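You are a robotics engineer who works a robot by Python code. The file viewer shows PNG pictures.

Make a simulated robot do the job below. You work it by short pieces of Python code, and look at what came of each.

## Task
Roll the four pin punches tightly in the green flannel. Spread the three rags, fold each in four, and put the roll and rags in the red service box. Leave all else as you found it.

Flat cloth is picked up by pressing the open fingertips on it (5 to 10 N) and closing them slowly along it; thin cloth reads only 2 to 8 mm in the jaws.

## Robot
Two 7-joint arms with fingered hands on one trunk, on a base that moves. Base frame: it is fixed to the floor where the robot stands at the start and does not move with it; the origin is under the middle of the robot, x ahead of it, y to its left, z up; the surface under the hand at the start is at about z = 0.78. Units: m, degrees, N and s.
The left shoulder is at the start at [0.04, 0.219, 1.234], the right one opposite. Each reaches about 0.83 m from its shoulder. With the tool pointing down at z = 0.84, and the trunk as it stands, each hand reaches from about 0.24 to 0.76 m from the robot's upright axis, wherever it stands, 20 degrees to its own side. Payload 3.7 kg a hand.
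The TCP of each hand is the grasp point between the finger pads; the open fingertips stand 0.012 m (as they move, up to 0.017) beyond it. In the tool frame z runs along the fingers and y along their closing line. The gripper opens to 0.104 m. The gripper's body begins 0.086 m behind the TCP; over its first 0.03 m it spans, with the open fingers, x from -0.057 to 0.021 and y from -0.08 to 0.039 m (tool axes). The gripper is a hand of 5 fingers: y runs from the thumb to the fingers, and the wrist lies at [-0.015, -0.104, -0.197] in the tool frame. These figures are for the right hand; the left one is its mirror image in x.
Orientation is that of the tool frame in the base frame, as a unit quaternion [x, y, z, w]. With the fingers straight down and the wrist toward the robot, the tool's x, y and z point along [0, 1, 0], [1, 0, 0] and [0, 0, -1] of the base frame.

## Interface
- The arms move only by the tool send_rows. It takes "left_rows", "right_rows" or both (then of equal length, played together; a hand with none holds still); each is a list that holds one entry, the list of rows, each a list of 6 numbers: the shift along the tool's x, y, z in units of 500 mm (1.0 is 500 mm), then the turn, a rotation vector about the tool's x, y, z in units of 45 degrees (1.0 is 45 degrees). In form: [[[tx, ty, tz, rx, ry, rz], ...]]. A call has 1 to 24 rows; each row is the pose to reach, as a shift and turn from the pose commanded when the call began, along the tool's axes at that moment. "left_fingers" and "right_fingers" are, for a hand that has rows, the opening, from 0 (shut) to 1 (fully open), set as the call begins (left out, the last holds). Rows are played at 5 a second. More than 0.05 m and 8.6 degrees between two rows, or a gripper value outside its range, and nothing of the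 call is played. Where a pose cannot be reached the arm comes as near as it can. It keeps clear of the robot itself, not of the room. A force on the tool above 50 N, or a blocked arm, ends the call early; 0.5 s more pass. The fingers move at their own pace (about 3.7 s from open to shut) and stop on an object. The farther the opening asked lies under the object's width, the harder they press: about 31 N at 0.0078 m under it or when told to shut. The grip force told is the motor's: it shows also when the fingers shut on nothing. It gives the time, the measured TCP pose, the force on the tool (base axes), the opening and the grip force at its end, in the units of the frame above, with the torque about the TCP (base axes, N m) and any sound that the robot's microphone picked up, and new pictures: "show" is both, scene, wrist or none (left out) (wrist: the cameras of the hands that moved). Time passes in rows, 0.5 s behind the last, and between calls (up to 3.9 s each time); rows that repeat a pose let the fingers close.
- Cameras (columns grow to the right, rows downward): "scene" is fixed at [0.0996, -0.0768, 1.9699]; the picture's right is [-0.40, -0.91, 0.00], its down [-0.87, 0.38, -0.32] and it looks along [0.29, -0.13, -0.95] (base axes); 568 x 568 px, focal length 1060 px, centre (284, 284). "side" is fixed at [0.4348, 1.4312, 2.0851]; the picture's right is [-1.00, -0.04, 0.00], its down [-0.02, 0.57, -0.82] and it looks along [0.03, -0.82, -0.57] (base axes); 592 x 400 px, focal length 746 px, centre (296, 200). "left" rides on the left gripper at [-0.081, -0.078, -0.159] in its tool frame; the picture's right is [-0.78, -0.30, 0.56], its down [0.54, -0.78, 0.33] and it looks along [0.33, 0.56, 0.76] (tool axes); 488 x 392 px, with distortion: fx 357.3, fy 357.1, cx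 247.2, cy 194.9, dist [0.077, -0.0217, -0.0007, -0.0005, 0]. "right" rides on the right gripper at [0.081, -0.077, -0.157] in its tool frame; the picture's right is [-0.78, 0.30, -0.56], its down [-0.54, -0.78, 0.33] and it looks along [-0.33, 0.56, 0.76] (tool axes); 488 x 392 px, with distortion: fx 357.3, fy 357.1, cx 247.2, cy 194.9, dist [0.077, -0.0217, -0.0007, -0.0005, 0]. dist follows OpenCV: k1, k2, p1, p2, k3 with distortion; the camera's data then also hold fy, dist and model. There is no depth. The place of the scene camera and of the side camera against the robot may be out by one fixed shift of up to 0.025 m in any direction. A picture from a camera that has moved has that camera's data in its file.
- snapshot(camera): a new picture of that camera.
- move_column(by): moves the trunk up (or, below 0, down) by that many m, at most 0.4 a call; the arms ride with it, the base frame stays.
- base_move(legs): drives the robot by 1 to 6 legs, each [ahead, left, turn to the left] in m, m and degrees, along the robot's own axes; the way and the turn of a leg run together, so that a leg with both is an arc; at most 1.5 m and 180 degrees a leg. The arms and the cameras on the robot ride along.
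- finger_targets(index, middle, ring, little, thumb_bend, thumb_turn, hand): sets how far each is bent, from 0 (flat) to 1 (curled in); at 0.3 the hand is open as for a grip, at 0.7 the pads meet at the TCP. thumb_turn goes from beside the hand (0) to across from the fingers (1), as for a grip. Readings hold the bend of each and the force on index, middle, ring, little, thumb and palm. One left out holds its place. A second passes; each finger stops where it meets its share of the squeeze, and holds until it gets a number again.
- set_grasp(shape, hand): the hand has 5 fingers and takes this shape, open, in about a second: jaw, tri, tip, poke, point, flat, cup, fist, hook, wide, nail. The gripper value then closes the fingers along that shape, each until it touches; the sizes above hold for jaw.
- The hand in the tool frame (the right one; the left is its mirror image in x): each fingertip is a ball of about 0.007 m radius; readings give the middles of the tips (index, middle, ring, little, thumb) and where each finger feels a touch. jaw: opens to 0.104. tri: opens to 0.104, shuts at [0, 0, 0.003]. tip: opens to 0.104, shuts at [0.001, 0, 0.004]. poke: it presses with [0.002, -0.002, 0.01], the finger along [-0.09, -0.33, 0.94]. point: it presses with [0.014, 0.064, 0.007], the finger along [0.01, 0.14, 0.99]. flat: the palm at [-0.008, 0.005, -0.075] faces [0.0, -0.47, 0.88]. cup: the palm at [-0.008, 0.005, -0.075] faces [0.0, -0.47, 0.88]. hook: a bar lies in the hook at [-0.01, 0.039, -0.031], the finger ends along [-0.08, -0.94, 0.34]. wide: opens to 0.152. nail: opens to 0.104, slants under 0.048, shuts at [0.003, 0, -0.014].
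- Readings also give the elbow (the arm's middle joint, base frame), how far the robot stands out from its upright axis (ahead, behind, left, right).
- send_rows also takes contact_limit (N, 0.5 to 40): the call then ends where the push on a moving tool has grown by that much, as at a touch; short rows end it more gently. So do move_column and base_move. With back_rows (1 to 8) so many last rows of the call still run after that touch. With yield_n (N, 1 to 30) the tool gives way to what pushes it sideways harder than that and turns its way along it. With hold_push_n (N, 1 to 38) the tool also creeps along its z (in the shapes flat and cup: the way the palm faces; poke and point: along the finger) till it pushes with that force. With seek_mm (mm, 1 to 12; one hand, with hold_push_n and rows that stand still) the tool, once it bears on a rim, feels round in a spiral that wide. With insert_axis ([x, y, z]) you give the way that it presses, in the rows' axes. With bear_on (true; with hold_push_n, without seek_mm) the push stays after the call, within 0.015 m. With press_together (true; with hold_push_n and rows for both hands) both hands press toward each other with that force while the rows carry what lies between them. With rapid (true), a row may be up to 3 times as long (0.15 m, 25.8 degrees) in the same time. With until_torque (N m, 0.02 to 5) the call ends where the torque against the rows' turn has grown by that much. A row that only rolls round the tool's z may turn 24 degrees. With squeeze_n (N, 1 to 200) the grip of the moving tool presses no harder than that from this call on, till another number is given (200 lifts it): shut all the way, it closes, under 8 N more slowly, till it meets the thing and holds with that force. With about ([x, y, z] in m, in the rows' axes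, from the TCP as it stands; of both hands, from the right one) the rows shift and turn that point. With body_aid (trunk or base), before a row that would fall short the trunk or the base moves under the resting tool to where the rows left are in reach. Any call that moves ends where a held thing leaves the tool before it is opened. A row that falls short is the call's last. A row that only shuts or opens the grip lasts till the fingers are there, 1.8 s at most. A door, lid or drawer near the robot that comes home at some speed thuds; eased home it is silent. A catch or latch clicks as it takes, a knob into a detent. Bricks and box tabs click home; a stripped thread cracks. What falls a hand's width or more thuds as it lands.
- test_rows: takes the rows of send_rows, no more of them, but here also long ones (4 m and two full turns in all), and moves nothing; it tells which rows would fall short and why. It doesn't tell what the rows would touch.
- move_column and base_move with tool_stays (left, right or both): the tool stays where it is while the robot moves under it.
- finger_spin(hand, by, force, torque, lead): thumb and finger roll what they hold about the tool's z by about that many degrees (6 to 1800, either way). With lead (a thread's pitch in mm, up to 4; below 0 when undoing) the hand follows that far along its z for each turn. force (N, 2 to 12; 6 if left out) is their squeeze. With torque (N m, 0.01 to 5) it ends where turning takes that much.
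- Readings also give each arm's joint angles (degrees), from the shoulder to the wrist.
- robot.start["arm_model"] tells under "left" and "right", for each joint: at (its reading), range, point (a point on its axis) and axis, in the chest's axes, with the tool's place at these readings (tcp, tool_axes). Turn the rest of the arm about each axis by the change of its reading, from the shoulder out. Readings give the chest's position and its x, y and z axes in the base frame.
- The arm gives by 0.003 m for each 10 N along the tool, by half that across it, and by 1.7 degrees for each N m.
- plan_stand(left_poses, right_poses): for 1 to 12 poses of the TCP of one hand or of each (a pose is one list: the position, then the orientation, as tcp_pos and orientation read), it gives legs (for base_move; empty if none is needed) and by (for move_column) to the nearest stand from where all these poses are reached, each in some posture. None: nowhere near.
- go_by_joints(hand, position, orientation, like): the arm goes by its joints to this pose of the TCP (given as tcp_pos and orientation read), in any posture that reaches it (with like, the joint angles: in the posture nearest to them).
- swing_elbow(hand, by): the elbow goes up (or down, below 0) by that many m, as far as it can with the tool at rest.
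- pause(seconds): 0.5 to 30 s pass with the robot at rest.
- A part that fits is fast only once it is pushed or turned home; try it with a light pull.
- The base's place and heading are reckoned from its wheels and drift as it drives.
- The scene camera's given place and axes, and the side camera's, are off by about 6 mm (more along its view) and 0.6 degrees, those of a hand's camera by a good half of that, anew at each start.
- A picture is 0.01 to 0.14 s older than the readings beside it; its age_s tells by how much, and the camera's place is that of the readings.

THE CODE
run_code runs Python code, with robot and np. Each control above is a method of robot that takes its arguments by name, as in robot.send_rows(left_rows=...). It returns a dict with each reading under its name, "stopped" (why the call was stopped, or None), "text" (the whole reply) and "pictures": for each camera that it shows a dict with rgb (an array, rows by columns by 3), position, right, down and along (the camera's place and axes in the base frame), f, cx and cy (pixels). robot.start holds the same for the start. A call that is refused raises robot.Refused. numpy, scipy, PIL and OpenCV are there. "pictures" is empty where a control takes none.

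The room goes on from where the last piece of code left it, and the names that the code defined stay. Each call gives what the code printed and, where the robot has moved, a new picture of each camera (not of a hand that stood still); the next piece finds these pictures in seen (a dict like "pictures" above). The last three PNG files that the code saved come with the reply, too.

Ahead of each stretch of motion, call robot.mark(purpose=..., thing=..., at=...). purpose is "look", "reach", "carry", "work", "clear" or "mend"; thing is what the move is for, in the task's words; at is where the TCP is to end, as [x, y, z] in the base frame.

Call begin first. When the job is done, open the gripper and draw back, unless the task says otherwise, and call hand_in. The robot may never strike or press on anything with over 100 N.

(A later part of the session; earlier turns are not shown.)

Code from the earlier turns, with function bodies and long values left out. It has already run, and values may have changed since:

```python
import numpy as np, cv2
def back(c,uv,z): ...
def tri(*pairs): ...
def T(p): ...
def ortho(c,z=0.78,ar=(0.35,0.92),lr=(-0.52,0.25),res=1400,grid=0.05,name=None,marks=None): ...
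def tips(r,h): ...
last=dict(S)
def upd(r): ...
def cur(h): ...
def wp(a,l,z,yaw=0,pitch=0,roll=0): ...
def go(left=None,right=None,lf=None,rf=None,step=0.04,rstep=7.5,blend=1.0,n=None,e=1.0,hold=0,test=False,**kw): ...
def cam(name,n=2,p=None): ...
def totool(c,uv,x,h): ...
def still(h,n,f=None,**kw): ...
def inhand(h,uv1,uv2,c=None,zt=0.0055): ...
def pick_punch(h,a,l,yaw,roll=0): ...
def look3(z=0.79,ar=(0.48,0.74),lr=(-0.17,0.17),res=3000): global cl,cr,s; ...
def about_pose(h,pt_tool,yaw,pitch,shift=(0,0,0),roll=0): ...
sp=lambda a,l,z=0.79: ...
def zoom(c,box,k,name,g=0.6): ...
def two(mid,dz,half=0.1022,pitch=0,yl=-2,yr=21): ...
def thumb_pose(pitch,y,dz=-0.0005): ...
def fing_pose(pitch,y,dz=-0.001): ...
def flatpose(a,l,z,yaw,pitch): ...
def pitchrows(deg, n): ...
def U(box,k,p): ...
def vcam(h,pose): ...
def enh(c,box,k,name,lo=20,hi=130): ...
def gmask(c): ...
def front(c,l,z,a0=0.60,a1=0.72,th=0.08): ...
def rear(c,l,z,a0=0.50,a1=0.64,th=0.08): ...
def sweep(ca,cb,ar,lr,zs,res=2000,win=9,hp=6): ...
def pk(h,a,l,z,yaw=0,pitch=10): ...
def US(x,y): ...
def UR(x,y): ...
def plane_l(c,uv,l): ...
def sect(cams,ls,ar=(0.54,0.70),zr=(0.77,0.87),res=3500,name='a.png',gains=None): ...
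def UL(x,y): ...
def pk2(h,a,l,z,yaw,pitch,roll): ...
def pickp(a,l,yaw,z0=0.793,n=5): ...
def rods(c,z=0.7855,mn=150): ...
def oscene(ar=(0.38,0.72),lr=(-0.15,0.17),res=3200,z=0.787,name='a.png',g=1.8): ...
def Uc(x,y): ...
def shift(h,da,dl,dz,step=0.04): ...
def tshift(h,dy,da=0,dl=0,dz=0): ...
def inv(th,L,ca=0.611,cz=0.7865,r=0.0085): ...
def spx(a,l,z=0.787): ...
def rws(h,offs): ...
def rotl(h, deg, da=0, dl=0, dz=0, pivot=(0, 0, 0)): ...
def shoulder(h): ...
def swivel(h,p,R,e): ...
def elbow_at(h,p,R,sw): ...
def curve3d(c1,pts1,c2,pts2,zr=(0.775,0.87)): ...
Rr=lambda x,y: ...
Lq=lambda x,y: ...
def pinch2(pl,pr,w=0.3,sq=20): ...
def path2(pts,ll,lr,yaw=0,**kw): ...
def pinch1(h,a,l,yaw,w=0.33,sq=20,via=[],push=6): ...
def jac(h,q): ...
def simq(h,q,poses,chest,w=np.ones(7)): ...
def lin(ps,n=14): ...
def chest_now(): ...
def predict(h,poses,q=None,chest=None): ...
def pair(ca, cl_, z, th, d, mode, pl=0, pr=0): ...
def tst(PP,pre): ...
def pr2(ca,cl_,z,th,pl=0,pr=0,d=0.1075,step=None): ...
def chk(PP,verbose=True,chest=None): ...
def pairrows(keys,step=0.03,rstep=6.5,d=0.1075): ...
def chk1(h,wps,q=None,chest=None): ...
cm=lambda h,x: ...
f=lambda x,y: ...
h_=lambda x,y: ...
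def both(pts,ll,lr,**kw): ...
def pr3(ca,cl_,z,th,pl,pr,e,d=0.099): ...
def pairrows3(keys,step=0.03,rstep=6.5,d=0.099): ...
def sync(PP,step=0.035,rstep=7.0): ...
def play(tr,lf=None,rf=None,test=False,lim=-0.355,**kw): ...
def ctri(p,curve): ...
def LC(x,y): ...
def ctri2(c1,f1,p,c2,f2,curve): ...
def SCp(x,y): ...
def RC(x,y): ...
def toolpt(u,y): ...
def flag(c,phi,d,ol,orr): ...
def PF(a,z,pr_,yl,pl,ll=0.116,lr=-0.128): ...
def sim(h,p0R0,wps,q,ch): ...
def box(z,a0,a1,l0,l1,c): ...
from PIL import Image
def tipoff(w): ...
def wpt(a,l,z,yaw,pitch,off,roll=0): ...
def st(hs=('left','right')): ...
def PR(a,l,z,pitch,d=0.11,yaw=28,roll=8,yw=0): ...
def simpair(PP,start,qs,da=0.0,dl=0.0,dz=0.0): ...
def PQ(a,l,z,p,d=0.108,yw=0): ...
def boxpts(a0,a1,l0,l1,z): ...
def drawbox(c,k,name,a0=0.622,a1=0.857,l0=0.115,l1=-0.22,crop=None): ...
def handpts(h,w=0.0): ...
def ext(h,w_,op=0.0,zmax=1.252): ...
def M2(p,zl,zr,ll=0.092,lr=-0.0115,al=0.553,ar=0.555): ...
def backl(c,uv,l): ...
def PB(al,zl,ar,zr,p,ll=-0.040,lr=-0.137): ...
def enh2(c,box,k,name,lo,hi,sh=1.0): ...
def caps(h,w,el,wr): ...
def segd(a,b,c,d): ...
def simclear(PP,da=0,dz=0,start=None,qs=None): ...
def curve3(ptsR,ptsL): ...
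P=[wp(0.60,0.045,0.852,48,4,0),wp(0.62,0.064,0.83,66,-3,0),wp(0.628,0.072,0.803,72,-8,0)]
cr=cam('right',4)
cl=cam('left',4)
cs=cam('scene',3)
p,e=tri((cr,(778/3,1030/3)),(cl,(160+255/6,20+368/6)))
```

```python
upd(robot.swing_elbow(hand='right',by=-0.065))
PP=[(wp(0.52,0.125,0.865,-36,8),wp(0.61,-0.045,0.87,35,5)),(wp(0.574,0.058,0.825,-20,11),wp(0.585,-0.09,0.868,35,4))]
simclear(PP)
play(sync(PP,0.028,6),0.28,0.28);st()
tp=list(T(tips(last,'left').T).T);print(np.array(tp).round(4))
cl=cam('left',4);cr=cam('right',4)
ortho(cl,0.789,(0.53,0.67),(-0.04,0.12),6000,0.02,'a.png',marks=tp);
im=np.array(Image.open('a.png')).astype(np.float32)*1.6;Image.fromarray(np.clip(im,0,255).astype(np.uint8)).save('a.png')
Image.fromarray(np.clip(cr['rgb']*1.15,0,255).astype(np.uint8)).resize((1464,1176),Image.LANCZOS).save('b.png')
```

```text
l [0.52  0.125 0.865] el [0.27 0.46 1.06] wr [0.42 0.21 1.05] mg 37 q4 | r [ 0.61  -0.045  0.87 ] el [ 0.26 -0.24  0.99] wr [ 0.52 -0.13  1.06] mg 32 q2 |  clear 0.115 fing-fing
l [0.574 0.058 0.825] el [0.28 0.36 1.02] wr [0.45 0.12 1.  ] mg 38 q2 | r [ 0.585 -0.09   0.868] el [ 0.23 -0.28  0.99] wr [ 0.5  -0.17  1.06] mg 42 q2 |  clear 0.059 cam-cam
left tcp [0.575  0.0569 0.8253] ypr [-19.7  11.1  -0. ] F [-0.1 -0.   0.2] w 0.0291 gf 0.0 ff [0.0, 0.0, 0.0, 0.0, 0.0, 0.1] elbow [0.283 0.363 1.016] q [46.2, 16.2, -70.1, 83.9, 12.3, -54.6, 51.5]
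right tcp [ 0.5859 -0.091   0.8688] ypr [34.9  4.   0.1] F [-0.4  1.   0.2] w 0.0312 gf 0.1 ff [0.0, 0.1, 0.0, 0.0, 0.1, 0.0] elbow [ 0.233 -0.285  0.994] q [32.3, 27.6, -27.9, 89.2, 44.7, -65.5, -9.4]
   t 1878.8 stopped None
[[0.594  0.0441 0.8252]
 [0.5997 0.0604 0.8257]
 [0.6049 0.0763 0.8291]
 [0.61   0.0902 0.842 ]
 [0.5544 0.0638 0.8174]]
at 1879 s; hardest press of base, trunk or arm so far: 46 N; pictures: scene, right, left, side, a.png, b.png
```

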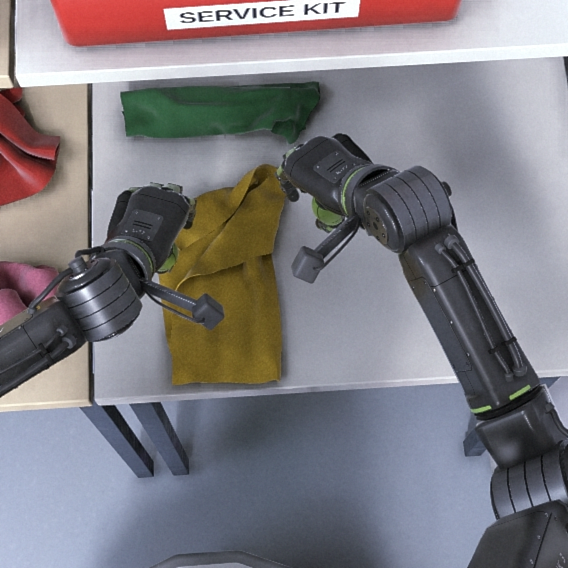

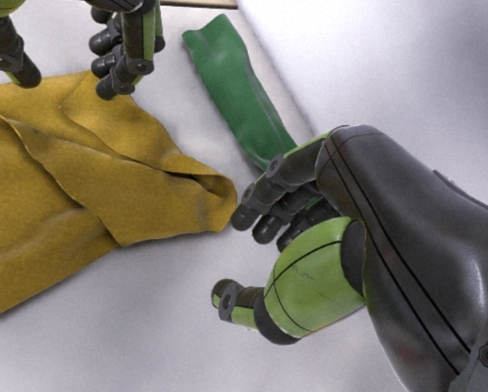

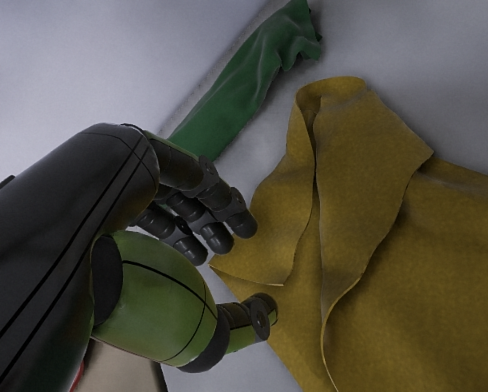

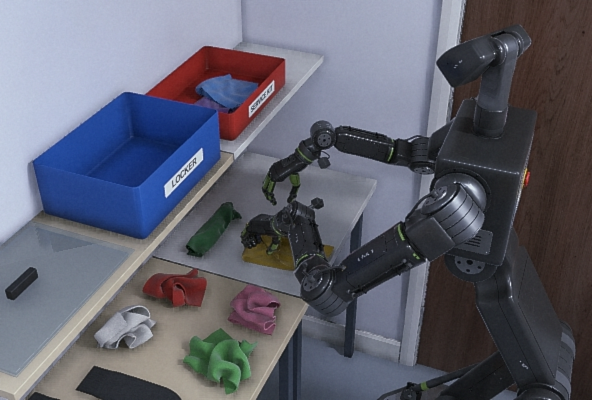

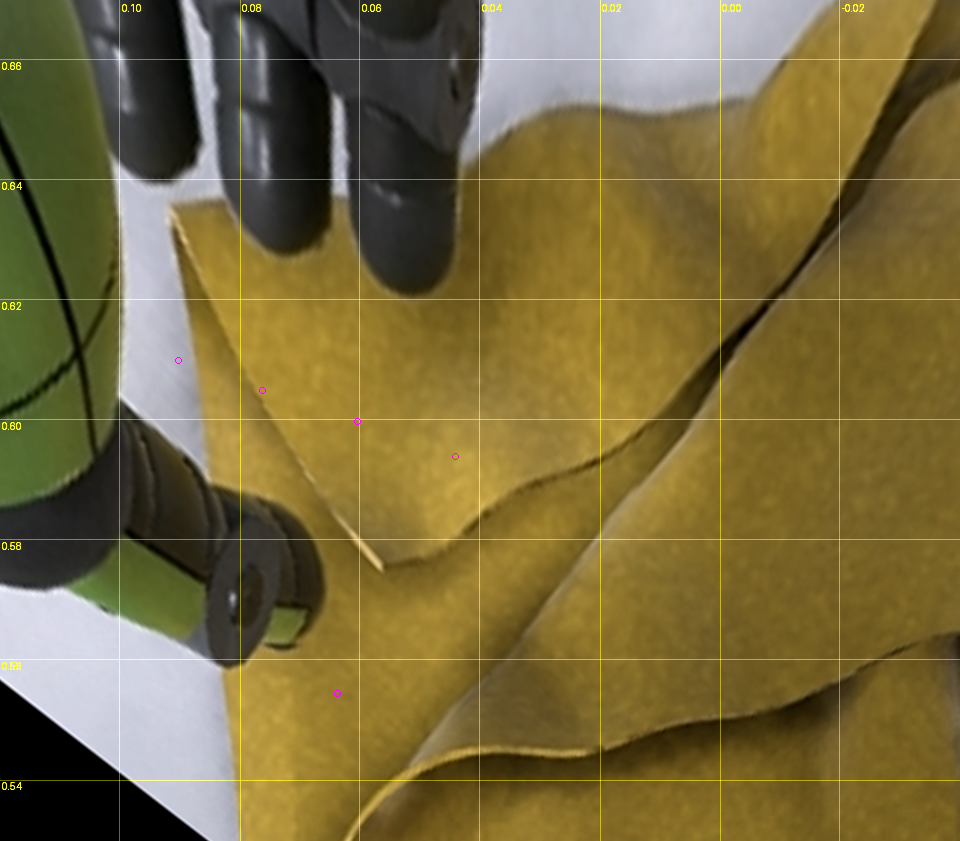

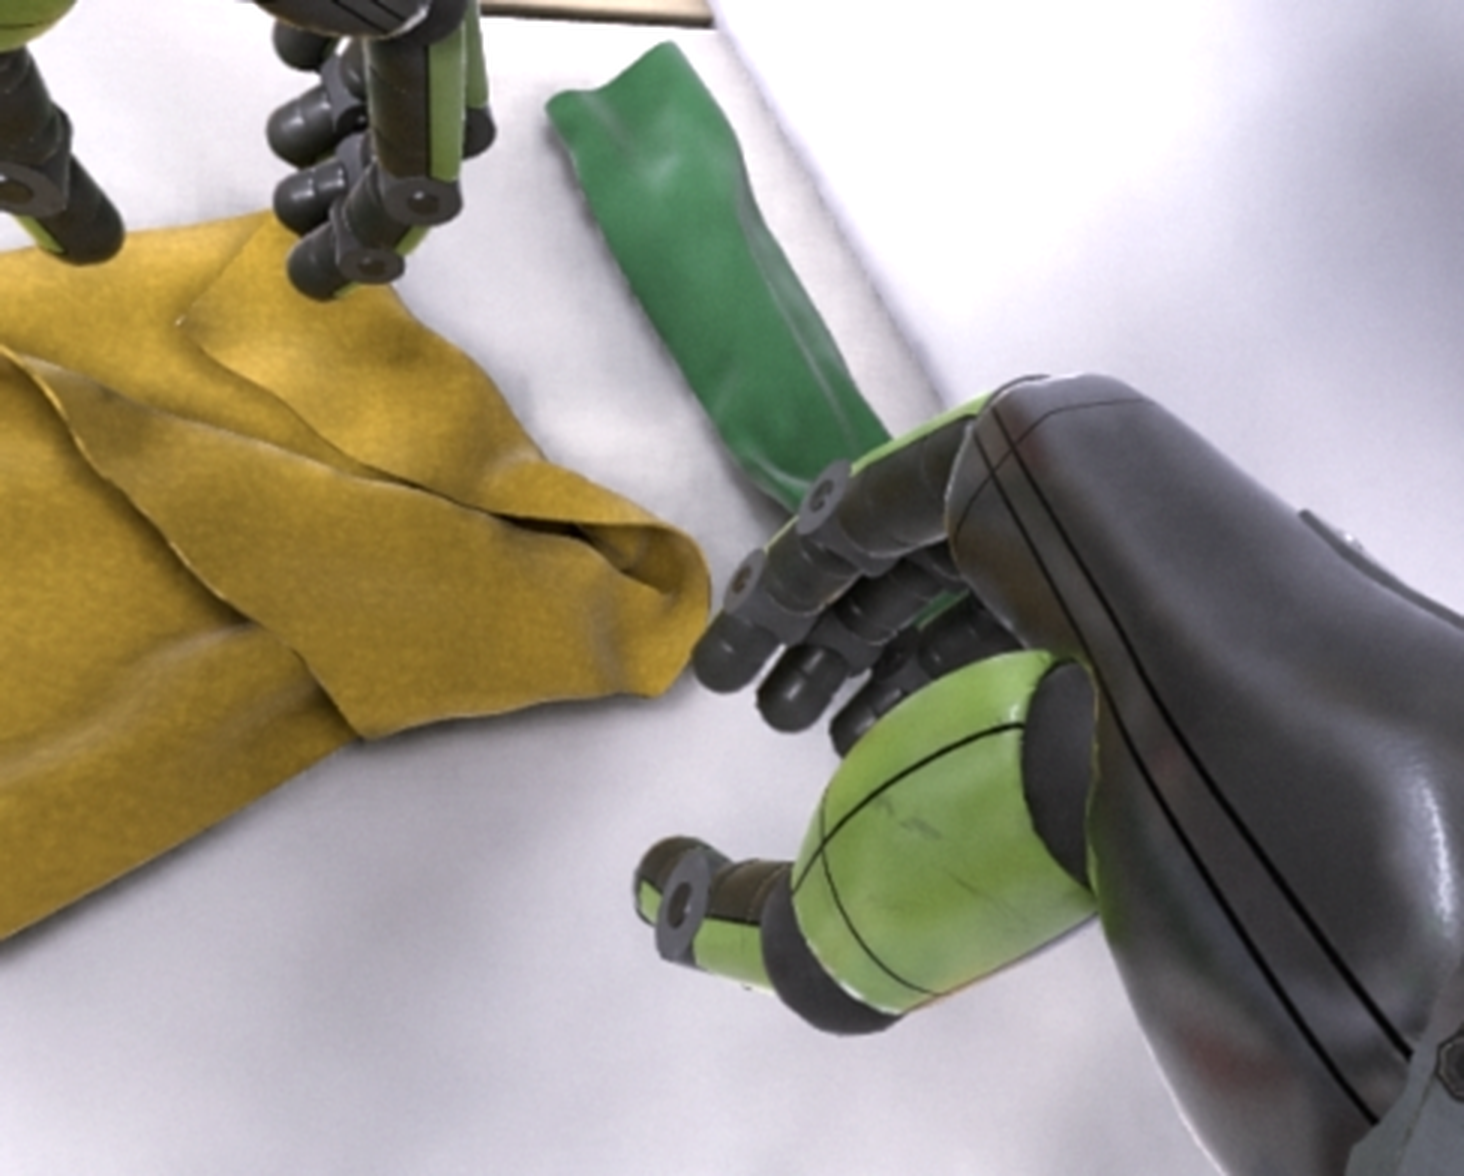

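```python
go(left=[wp(0.582,0.053,0.7975,-16,6)],step=0.008,contact_limit=2);st('left')
go(left=[wp(0.587,0.052,0.7975,-16,5)],lf=0.0,n=6,hold=3,squeeze_n=21);st('left')
cl=cam('left',2);im0=cl['rgb']
go(left=[wp(0.592,0.053,0.818,-15,4),wp(0.615,0.058,0.832,-12,3)],step=0.012);st('left')
cl=cam('left',2);cr=cam('right',3)
Image.fromarray(np.hstack([np.clip(im0*1.6,0,255).astype(np.uint8),np.clip(cl['rgb']*1.6,0,255).astype(np.uint8)])).resize((1952,784),Image.LANCZOS).save('a.png')
Image.fromarray(np.clip(cr['rgb']*1.15,0,255).astype(np.uint8)).resize((976,784),Image.LANCZOS).save('b.png')
```

```text
left tcp [0.5816 0.0548 0.7976] ypr [-15.9   6.   -0.1] F [-0.2 -0.1  0.3] w 0.0294 gf 0.0 ff [0.1, 0.0, 0.0, 0.1, 0.0, 0.0] elbow [0.288 0.338 1.015] q [46.6, 11.6, -69.8, 75.1, 14.8, -55.6, 51.0]
   t 1881.2 stopped None
left tcp [0.5876 0.0519 0.7976] ypr [-16.    4.8   0.3] F [-0.3 -0.1  0.5] w 0.0 gf 20.8 ff [0.0, 0.0, 0.0, 0.1, 0.0, 0.0] elbow [0.293 0.329 1.019] q [47.8, 10.0, -69.7, 72.3, 16.7, -55.9, 49.5]
   t 1883.2 stopped None
left tcp [0.6146 0.058  0.8322] ypr [-12.3   3.   -0.3] F [-0.4 -0.5  0. ] w 0.0 gf 3.7 ff [0.0, 0.1, 0.0, 0.0, 0.0, 0.0] elbow [0.312 0.323 1.041] q [53.1, 8.6, -68.1, 69.1, 22.2, -59.8, 48.4]
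   t 1885.3 stopped None
at 1886 s; hardest press of base, trunk or arm so far: 46 N; pictures: scene, left, side, a.png, b.png
```

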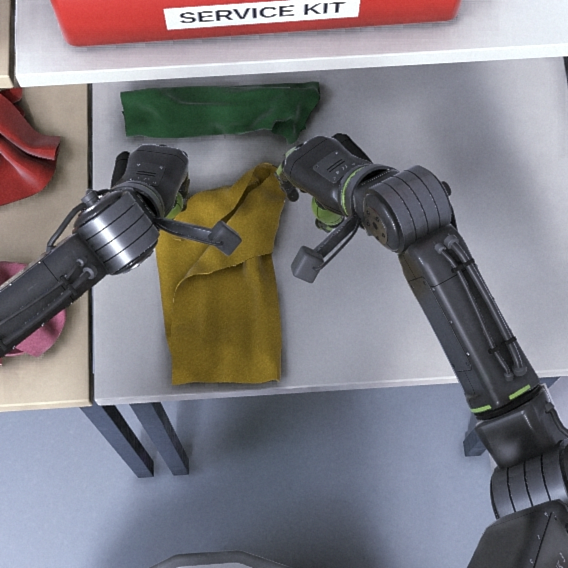

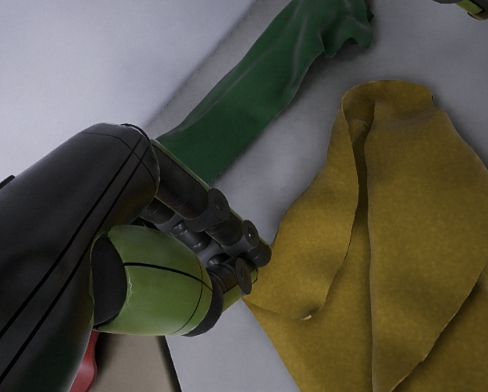

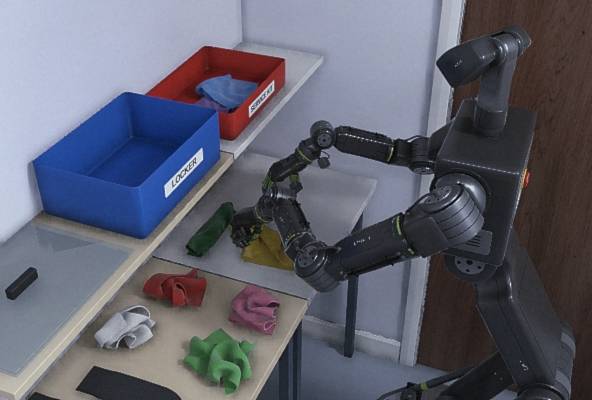

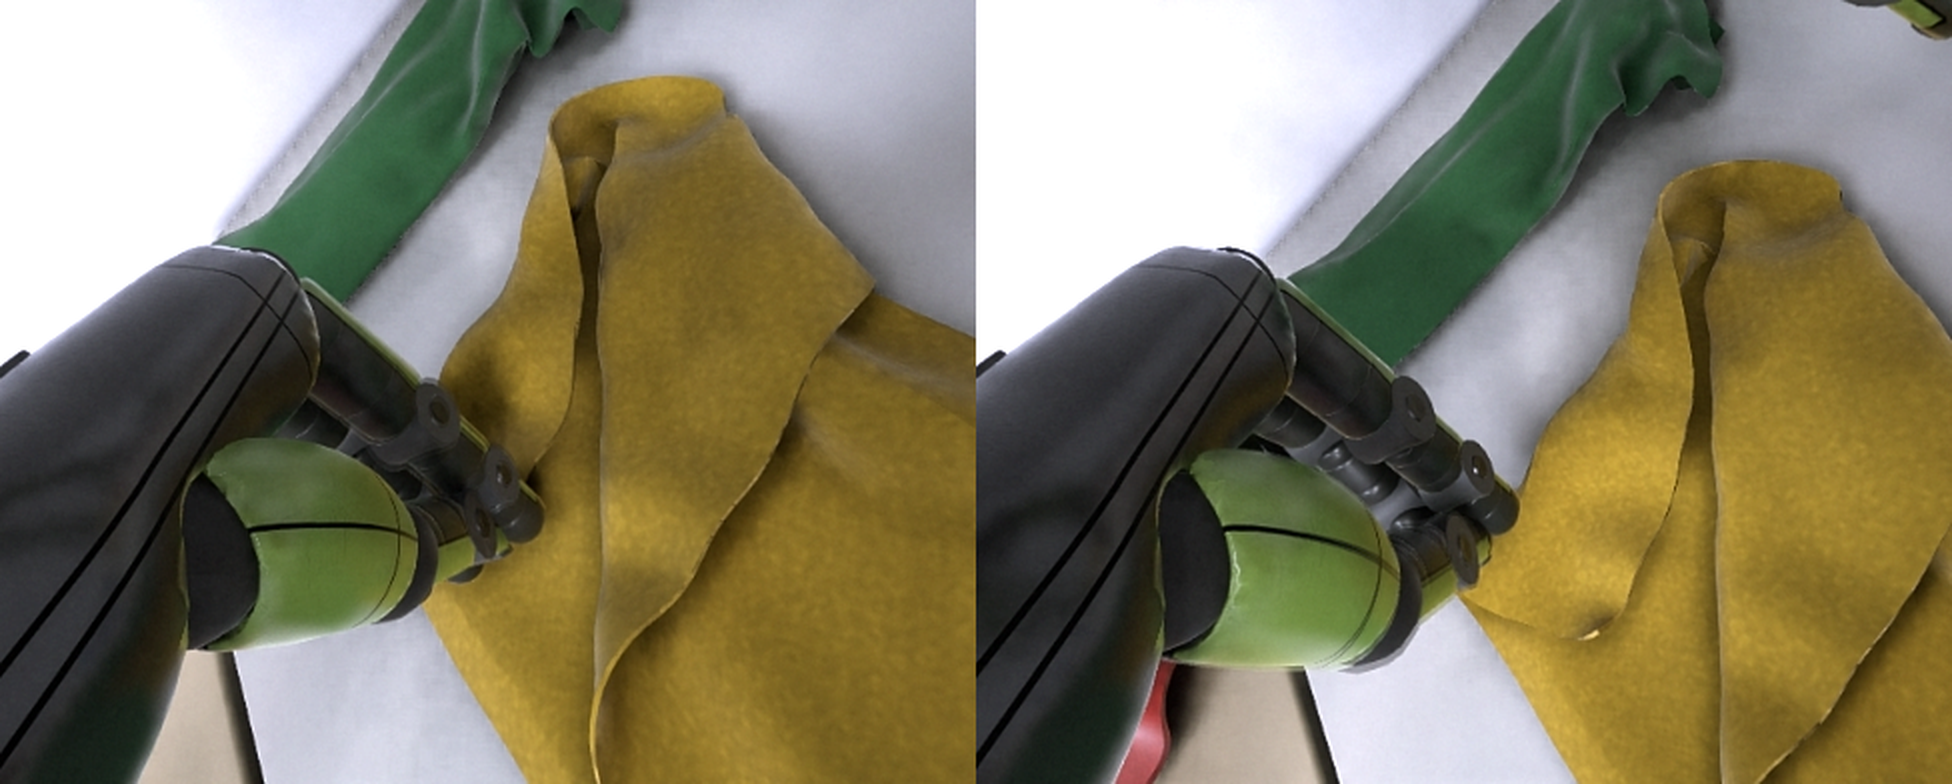

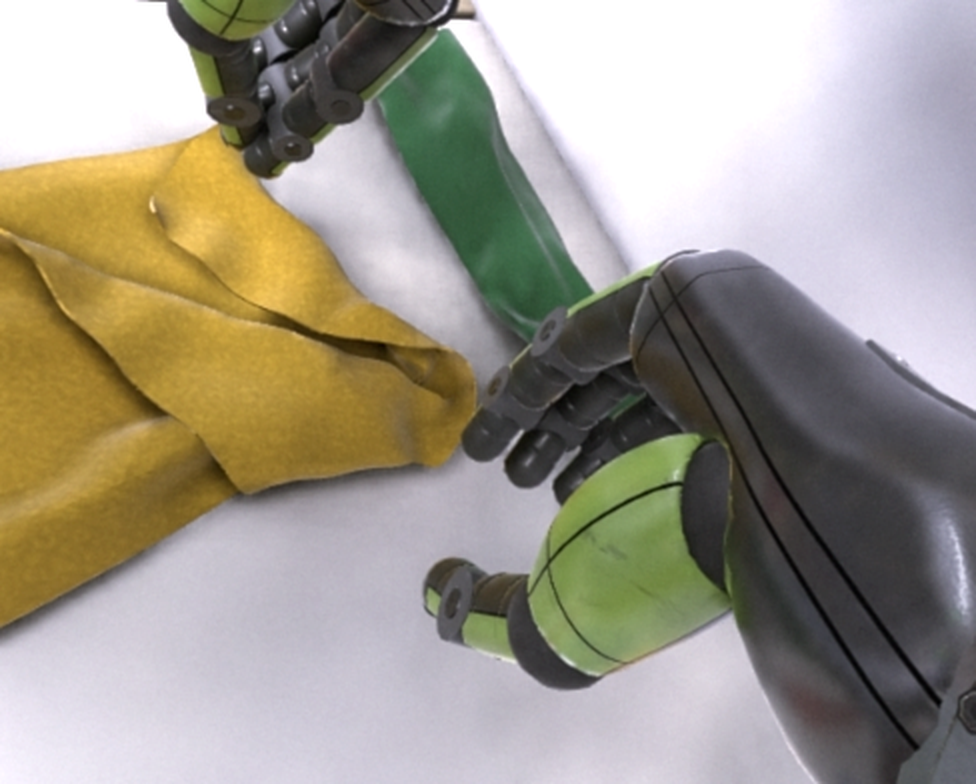

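```python
def thumbpose(a,l,z,yaw,pitch,roll,w):
    return wpt(a,l,z,yaw,pitch,np.array([0,-0.008-0.052*w,0.003]),roll)
A0=thumbpose(0.561,0.053,0.815,8,6,-12,0.15);A1=thumbpose(0.561,0.053,0.794,8,6,-12,0.15);A2=thumbpose(0.561,0.053,0.791,8,2,-12,1.0)
R0=wp(0.58,-0.10,0.868,38,4)
simclear([(A0,R0),(A1,R0),(A2,R0)])
play(sync([(wp(0.595,0.057,0.83,-2,5,-6),wp(0.583,-0.096,0.868,37,4)),(A0,R0)],0.018,6),0.15,None)
go(left=[A1],step=0.006,contact_limit=3)
still('left',5,None,hold_push_n=6);st('left')
print(T(np.array(last['left_torque'])).round(3),T(tips(last,'left').T).T.round(4))
cl=cam('left',2);cr=cam('right',3)
Image.fromarray(np.hstack([np.clip(cl['rgb']*1.6,0,255).astype(np.uint8),np.clip(cr['rgb']*1.15,0,255).astype(np.uint8)])).resize((1952,784),Image.LANCZOS).save('a.png')
```

```text
l [0.576 0.056 0.82 ] el [0.27 0.33 1.  ] wr [0.45 0.09 1.  ] mg 30 q2 | r [ 0.58  -0.1    0.868] el [ 0.23 -0.29  1.  ] wr [ 0.5  -0.18  1.06] mg 49 q6 |  clear 0.049 cam-cam
l [0.576 0.056 0.799] el [0.27 0.33 0.99] wr [0.45 0.09 0.98] mg 32 q2 | r [ 0.58  -0.1    0.868] el [ 0.23 -0.29  1.  ] wr [ 0.5  -0.18  1.06] mg 49 q6 |  clear 0.059 cam-cam
l [0.62  0.062 0.796] el [0.29 0.31 1.02] wr [0.5  0.1  0.98] mg 28 q2 | r [ 0.58  -0.1    0.868] el [ 0.23 -0.29  1.  ] wr [ 0.5  -0.18  1.06] mg 49 q6 |  clear 0.058 cam-palm
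left tcp [0.5765 0.0544 0.7961] ypr [  8.    5.9 -12.1] F [-0.8  0.4  6.2] w 0.0177 gf 7.4 ff [0.1, 0.0, 0.0, 0.0, 0.0, 0.1] elbow [0.266 0.325 0.99 ] q [40.2, 9.2, -63.7, 77.2, 2.8, -62.8, 75.4]
   t 1889.9 stopped None
[0.04  0.122 0.01 ] [[0.5924 0.0499 0.795 ]
 [0.5903 0.0669 0.7911]
 [0.5881 0.0837 0.7915]
 [0.5869 0.1011 0.8005]
 [0.561  0.0519 0.791 ]]
at 1890 s; hardest press of base, trunk or arm so far: 46 N; pictures: scene, right, left, side, a.png
```

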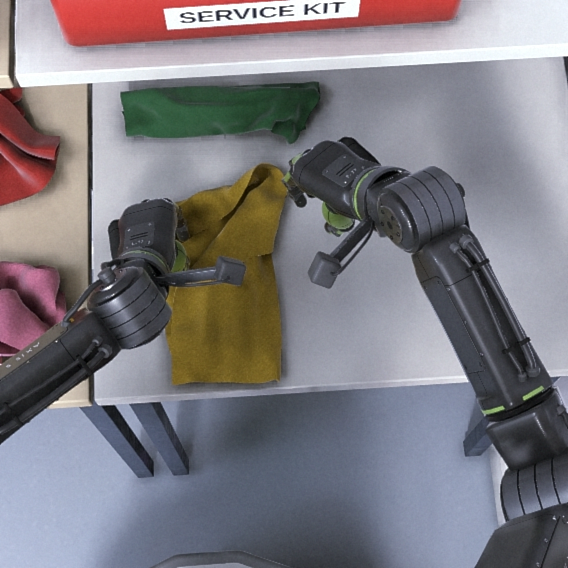

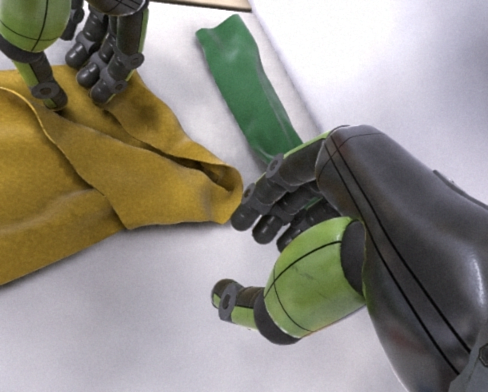

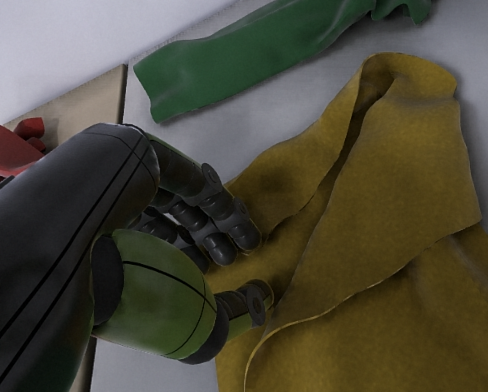

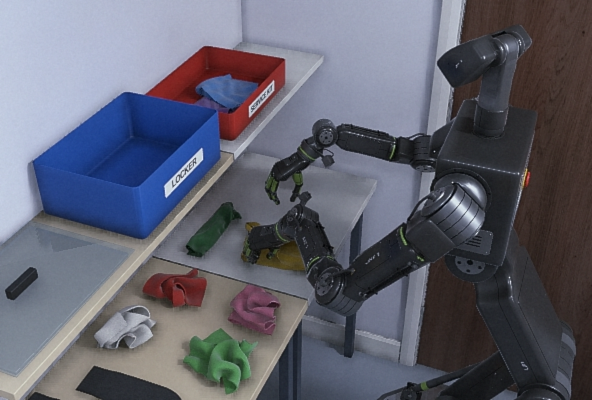

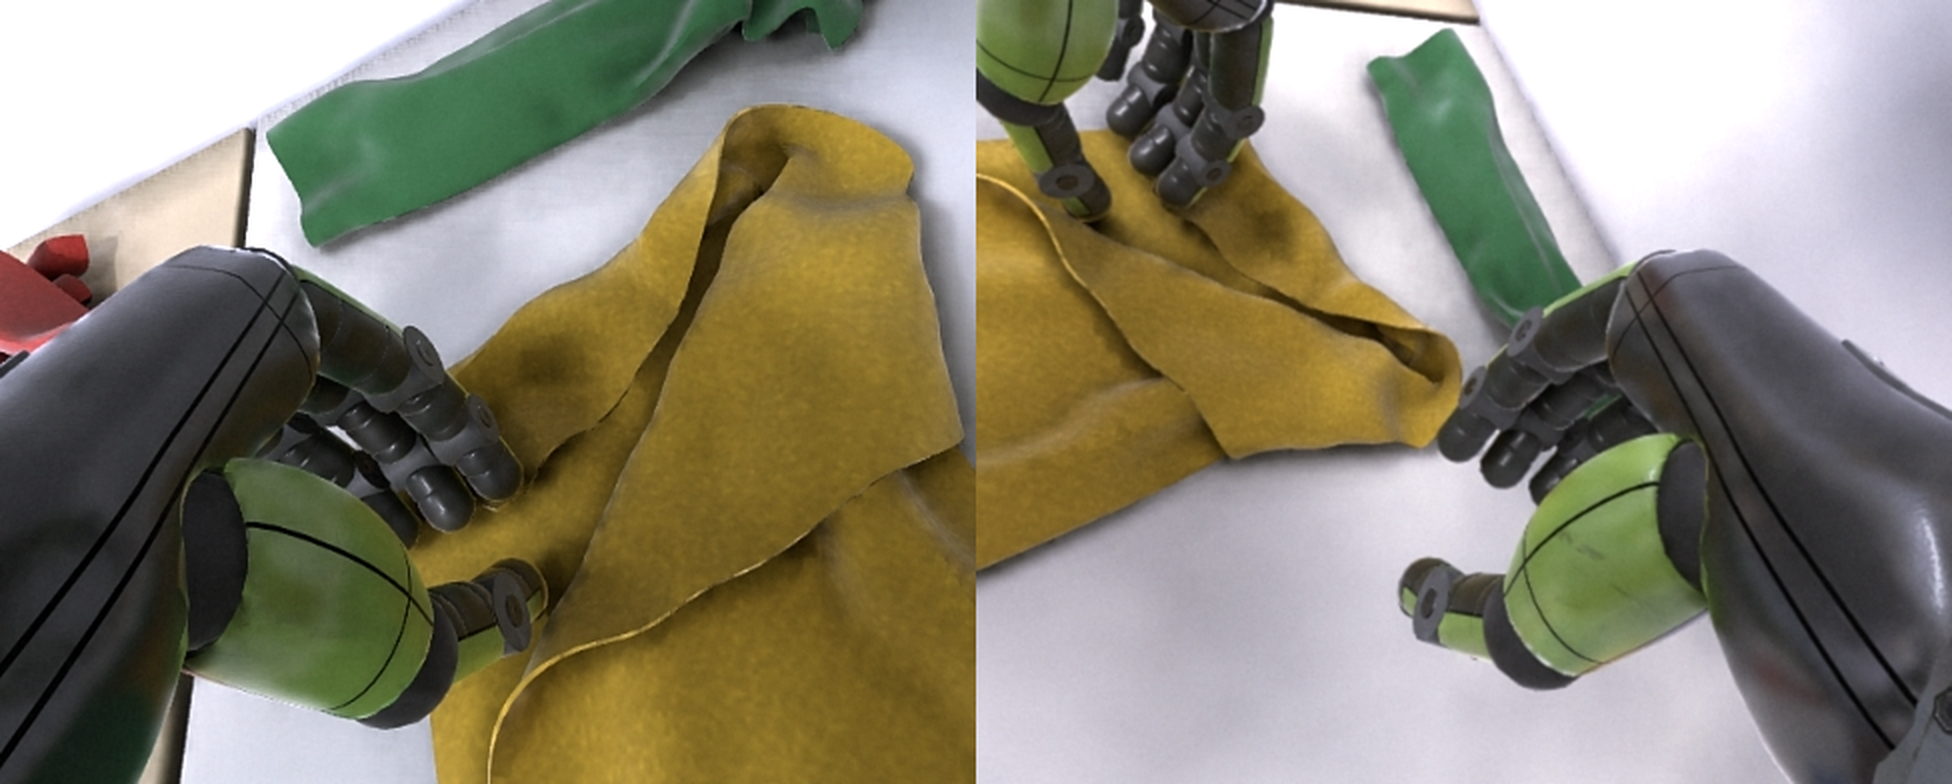

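```python
p,R=cur('left');tl=(tips(last,'left')-p)@R;print(tl.round(4))
th0=T(tips(last,'left')[4]);print(th0)
for pi,ro in ((2,5),(3,5),(4,5)):
    w_=wpt(*th0,6,pi,tl[4],ro);print(pi,ro,T((w_[0]+tl@w_[1].T).T).T[:,2].round(4))
R1=wp(0.575,-0.125,0.868,38,4)
simclear([(wpt(*th0,6,3,tl[4],5),R1),(thumbpose(*th0,6,1,5,1.0),R1)]);
```

```text
[[-0.006   0.0149  0.004 ]
 [ 0.0116  0.0148  0.0042]
 [ 0.0281  0.015   0.0003]
 [ 0.0432  0.0171 -0.012 ]
 [ 0.0004 -0.0162  0.0034]]
[0.561  0.0519 0.791 ]
2 5 [0.791  0.7923 0.7976 0.8113 0.791 ]
3 5 [0.7915 0.7928 0.7982 0.8118 0.791 ]
4 5 [0.7921 0.7934 0.7987 0.8124 0.791 ]
l [0.577 0.053 0.795] el [0.29 0.28 1.01] wr [0.46 0.04 0.99] mg 23 q2 | r [ 0.575 -0.125  0.868] el [ 0.22 -0.31  1.  ] wr [ 0.49 -0.21  1.06] mg 49 q6 |  clear 0.058 cam-palm
l [0.621 0.058 0.795] el [0.31 0.25 1.04] wr [0.51 0.04 0.99] mg 18 q2 | r [ 0.575 -0.125  0.868] el [ 0.22 -0.31  1.  ] wr [ 0.49 -0.21  1.06] mg 50 q6 |  clear 0.031 cam-fing
at 1890 s; hardest press of base, trunk or arm so far: 46 N; pictures: none, as the robot has not moved
```

```python
go(right=[R1],step=0.02)
go(left=[wpt(*th0,6,3.3,tl[4],6)],step=0.004,rstep=4,hold_push_n=6);st('left')
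print(T(np.array(last['left_torque'])).round(3),T(tips(last,'left').T).T.round(4))
th1=T(tips(last,'left')[4])
ws=[min(1,0.15+0.054*(i+0.6)) for i in range(17)]
tr={'left':[thumbpose(*th1,6,np.interp(w,[0.15,0.4,0.55,1],[3.3,2.2,2.2,1.2]),6,w) for w in ws]}
play(tr,1.0,None,hold_push_n=6);st('left')
print(T(np.array(last['left_torque'])).round(3),T(tips(last,'left').T).T.round(4))
cl=cam('left',2);cr=cam('right',3);cs=cam('scene',2)
Image.fromarray(np.hstack([np.clip(cl['rgb']*1.6,0,255).astype(np.uint8),np.clip(cr['rgb']*1.15,0,255).astype(np.uint8)])).resize((1952,784),Image.LANCZOS).save('a.png')
```

```text
left tcp [0.5767 0.0514 0.7961] ypr [5.9 3.5 5.8] F [-0.6 -1.2  6.9] w 0.014 gf 0.1 ff [0.0, 0.0, 0.0, 0.0, 6.1, 0.0] elbow [0.29  0.274 1.011] q [46.2, 0.0, -67.9, 66.6, 2.5, -76.1, 66.9]
   t 1893.2 stopped None
[-0.019  0.11   0.02 ] [[0.5917 0.047  0.7926]
 [0.591  0.0642 0.7948]
 [0.5886 0.0807 0.7996]
 [0.5889 0.0934 0.8136]
 [0.5615 0.0493 0.7924]]
left tcp [0.6217 0.0556 0.7935] ypr [6.1 1.5 6.1] F [-1.3 -0.5  5.8] w 0.0923 gf 0.2 ff [0.1, 0.1, 0.0, 0.0, 0.0, 0.0] elbow [0.307 0.245 1.036] q [51.3, -5.4, -64.9, 49.9, 6.5, -67.7, 61.6]
   t 1897.1 stopped None
[ 0.061 -0.02   0.04 ] [[0.6806 0.0563 0.7917]
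 [0.6786 0.0733 0.7927]
 [0.6783 0.0899 0.7979]
 [0.6733 0.1023 0.8187]
 [0.5664 0.0489 0.7896]]
at 1899 s; hardest press of base, trunk or arm so far: 46 N; pictures: scene, right, left, side, a.png
```

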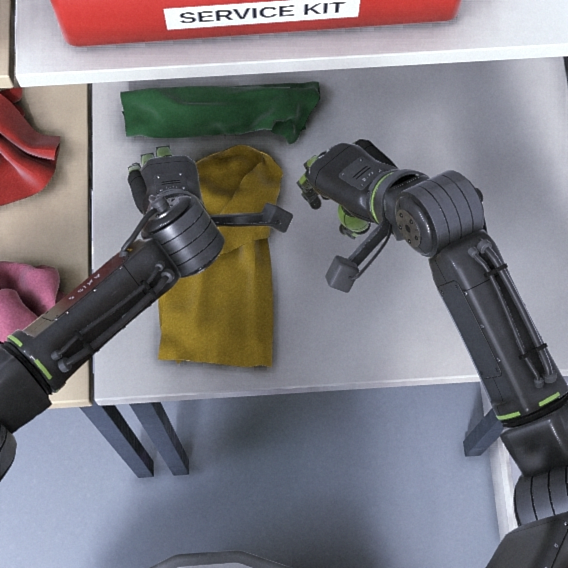

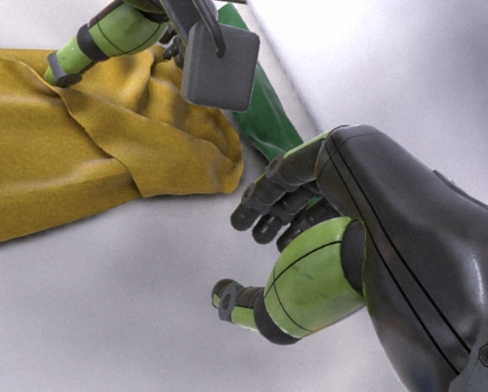

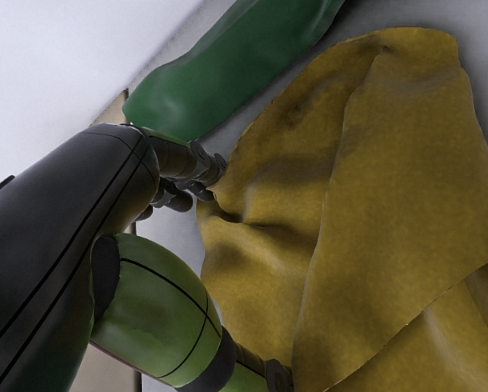

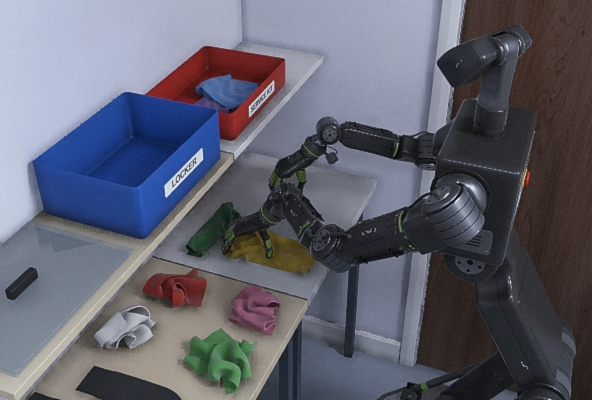

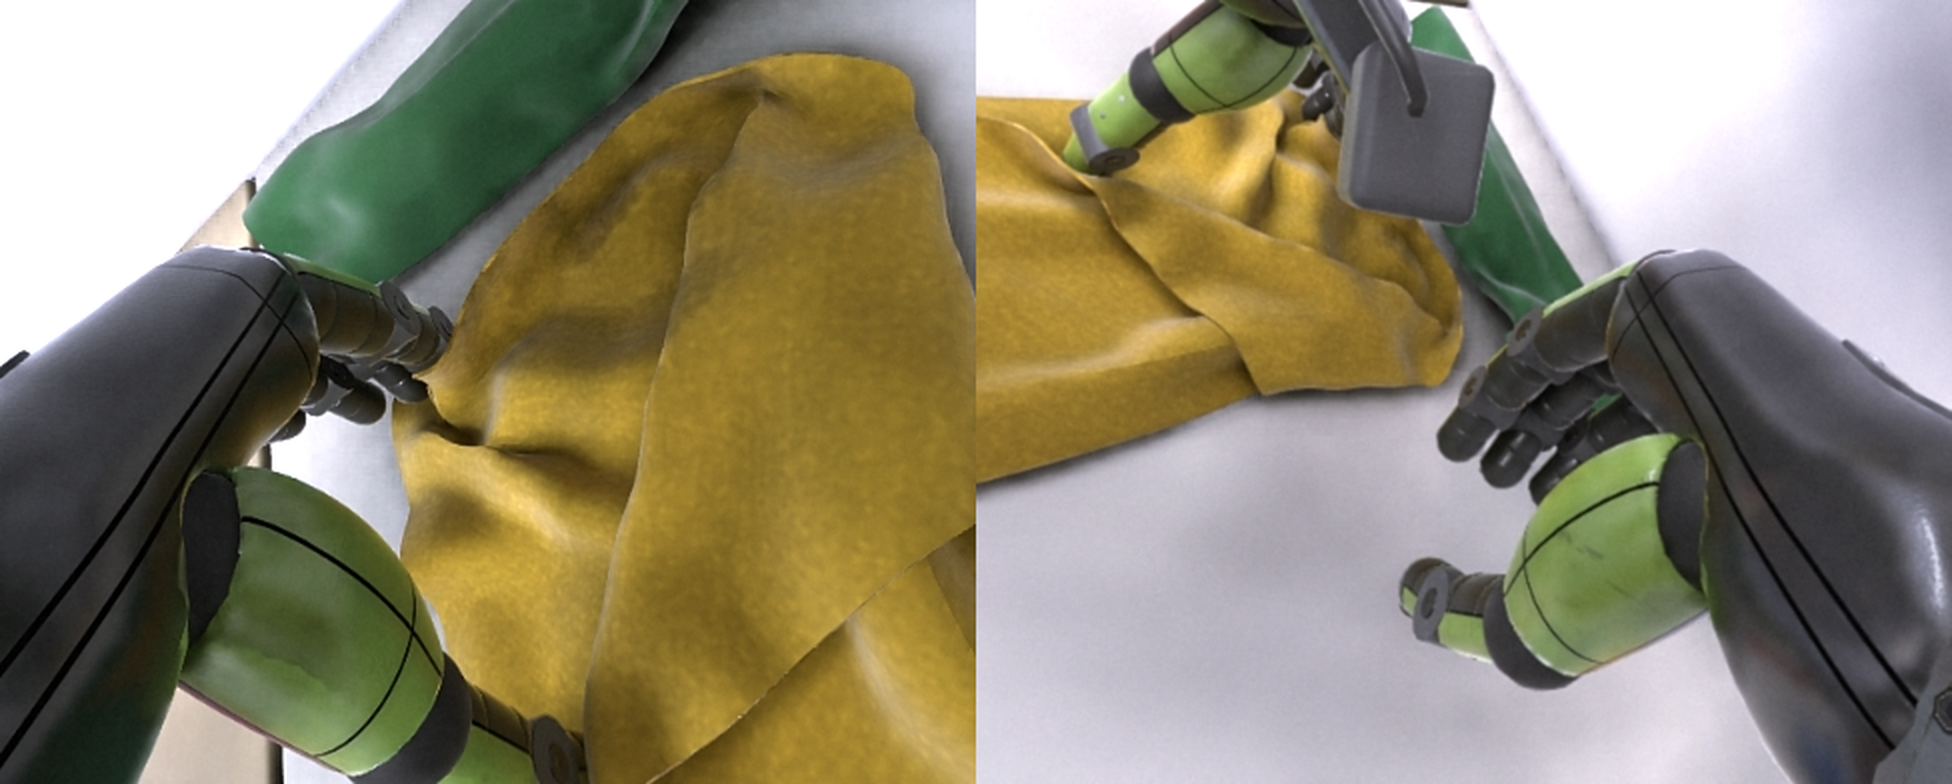

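```python
go(left=[wp(0.622,0.058,0.835,4,3,3)],step=0.02)
PP=[(wp(0.60,0.11,0.865,-18,6,0),wp(0.58,-0.11,0.865,40,4)),(wp(0.56,0.165,0.87,-40,6),wp(0.59,-0.06,0.845,42,5))]
simclear(PP)
play(sync(PP,0.028,7),0.35,0.28);st()
cl=cam('left',4);cr=cam('right',4);cs=cam('scene',4)
oscene((0.40,0.74),(-0.10,0.16),3200,0.785,'a.png',1.5)
Image.fromarray(np.clip(cr['rgb']*1.15,0,255).astype(np.uint8)).resize((1464,1176),Image.LANCZOS).save('b.png')
Image.fromarray(np.clip(cl['rgb']*1.6,0,255).astype(np.uint8)).resize((1464,1176),Image.LANCZOS).save('c.png')
```

```text
l [0.6   0.11  0.865] el [0.3  0.39 1.06] wr [0.49 0.16 1.05] mg 24 q2 | r [ 0.58  -0.11   0.865] el [ 0.23 -0.3   1.  ] wr [ 0.5  -0.2   1.05] mg 50 q6 |  clear 0.118 cam-cam
l [0.56  0.165 0.87 ] el [0.28 0.47 1.09] wr [0.47 0.26 1.06] mg 44 q2 | r [ 0.59  -0.06   0.845] el [ 0.24 -0.27  0.99] wr [ 0.51 -0.15  1.03] mg 47 q2 |  clear 0.134 fing-fing
left tcp [0.5594 0.1653 0.8689] ypr [-39.8   6.1  -0.1] F [-0.1 -0.1  0.1] w 0.0385 gf 0.0 ff [0.1, 0.0, 0.0, 0.0, 0.0, 0.0] elbow [0.273 0.473 1.084] q [56.2, 38.0, -73.5, 93.1, 52.5, -43.9, 16.4]
right tcp [ 0.5897 -0.059   0.8449] ypr [42.   4.8  0.2] F [-0.4  1.   0. ] w 0.0312 gf 0.0 ff [0.1, 0.0, 0.1, 0.0, 0.0, 0.0] elbow [ 0.242 -0.268  0.99 ] q [33.5, 24.2, -30.6, 83.0, 48.3, -61.7, -18.0]
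   t 1904.9 stopped None
at 1905 s; hardest press of base, trunk or arm so far: 46 N; pictures: scene, right, left, side, a.png, b.png, c.png
```

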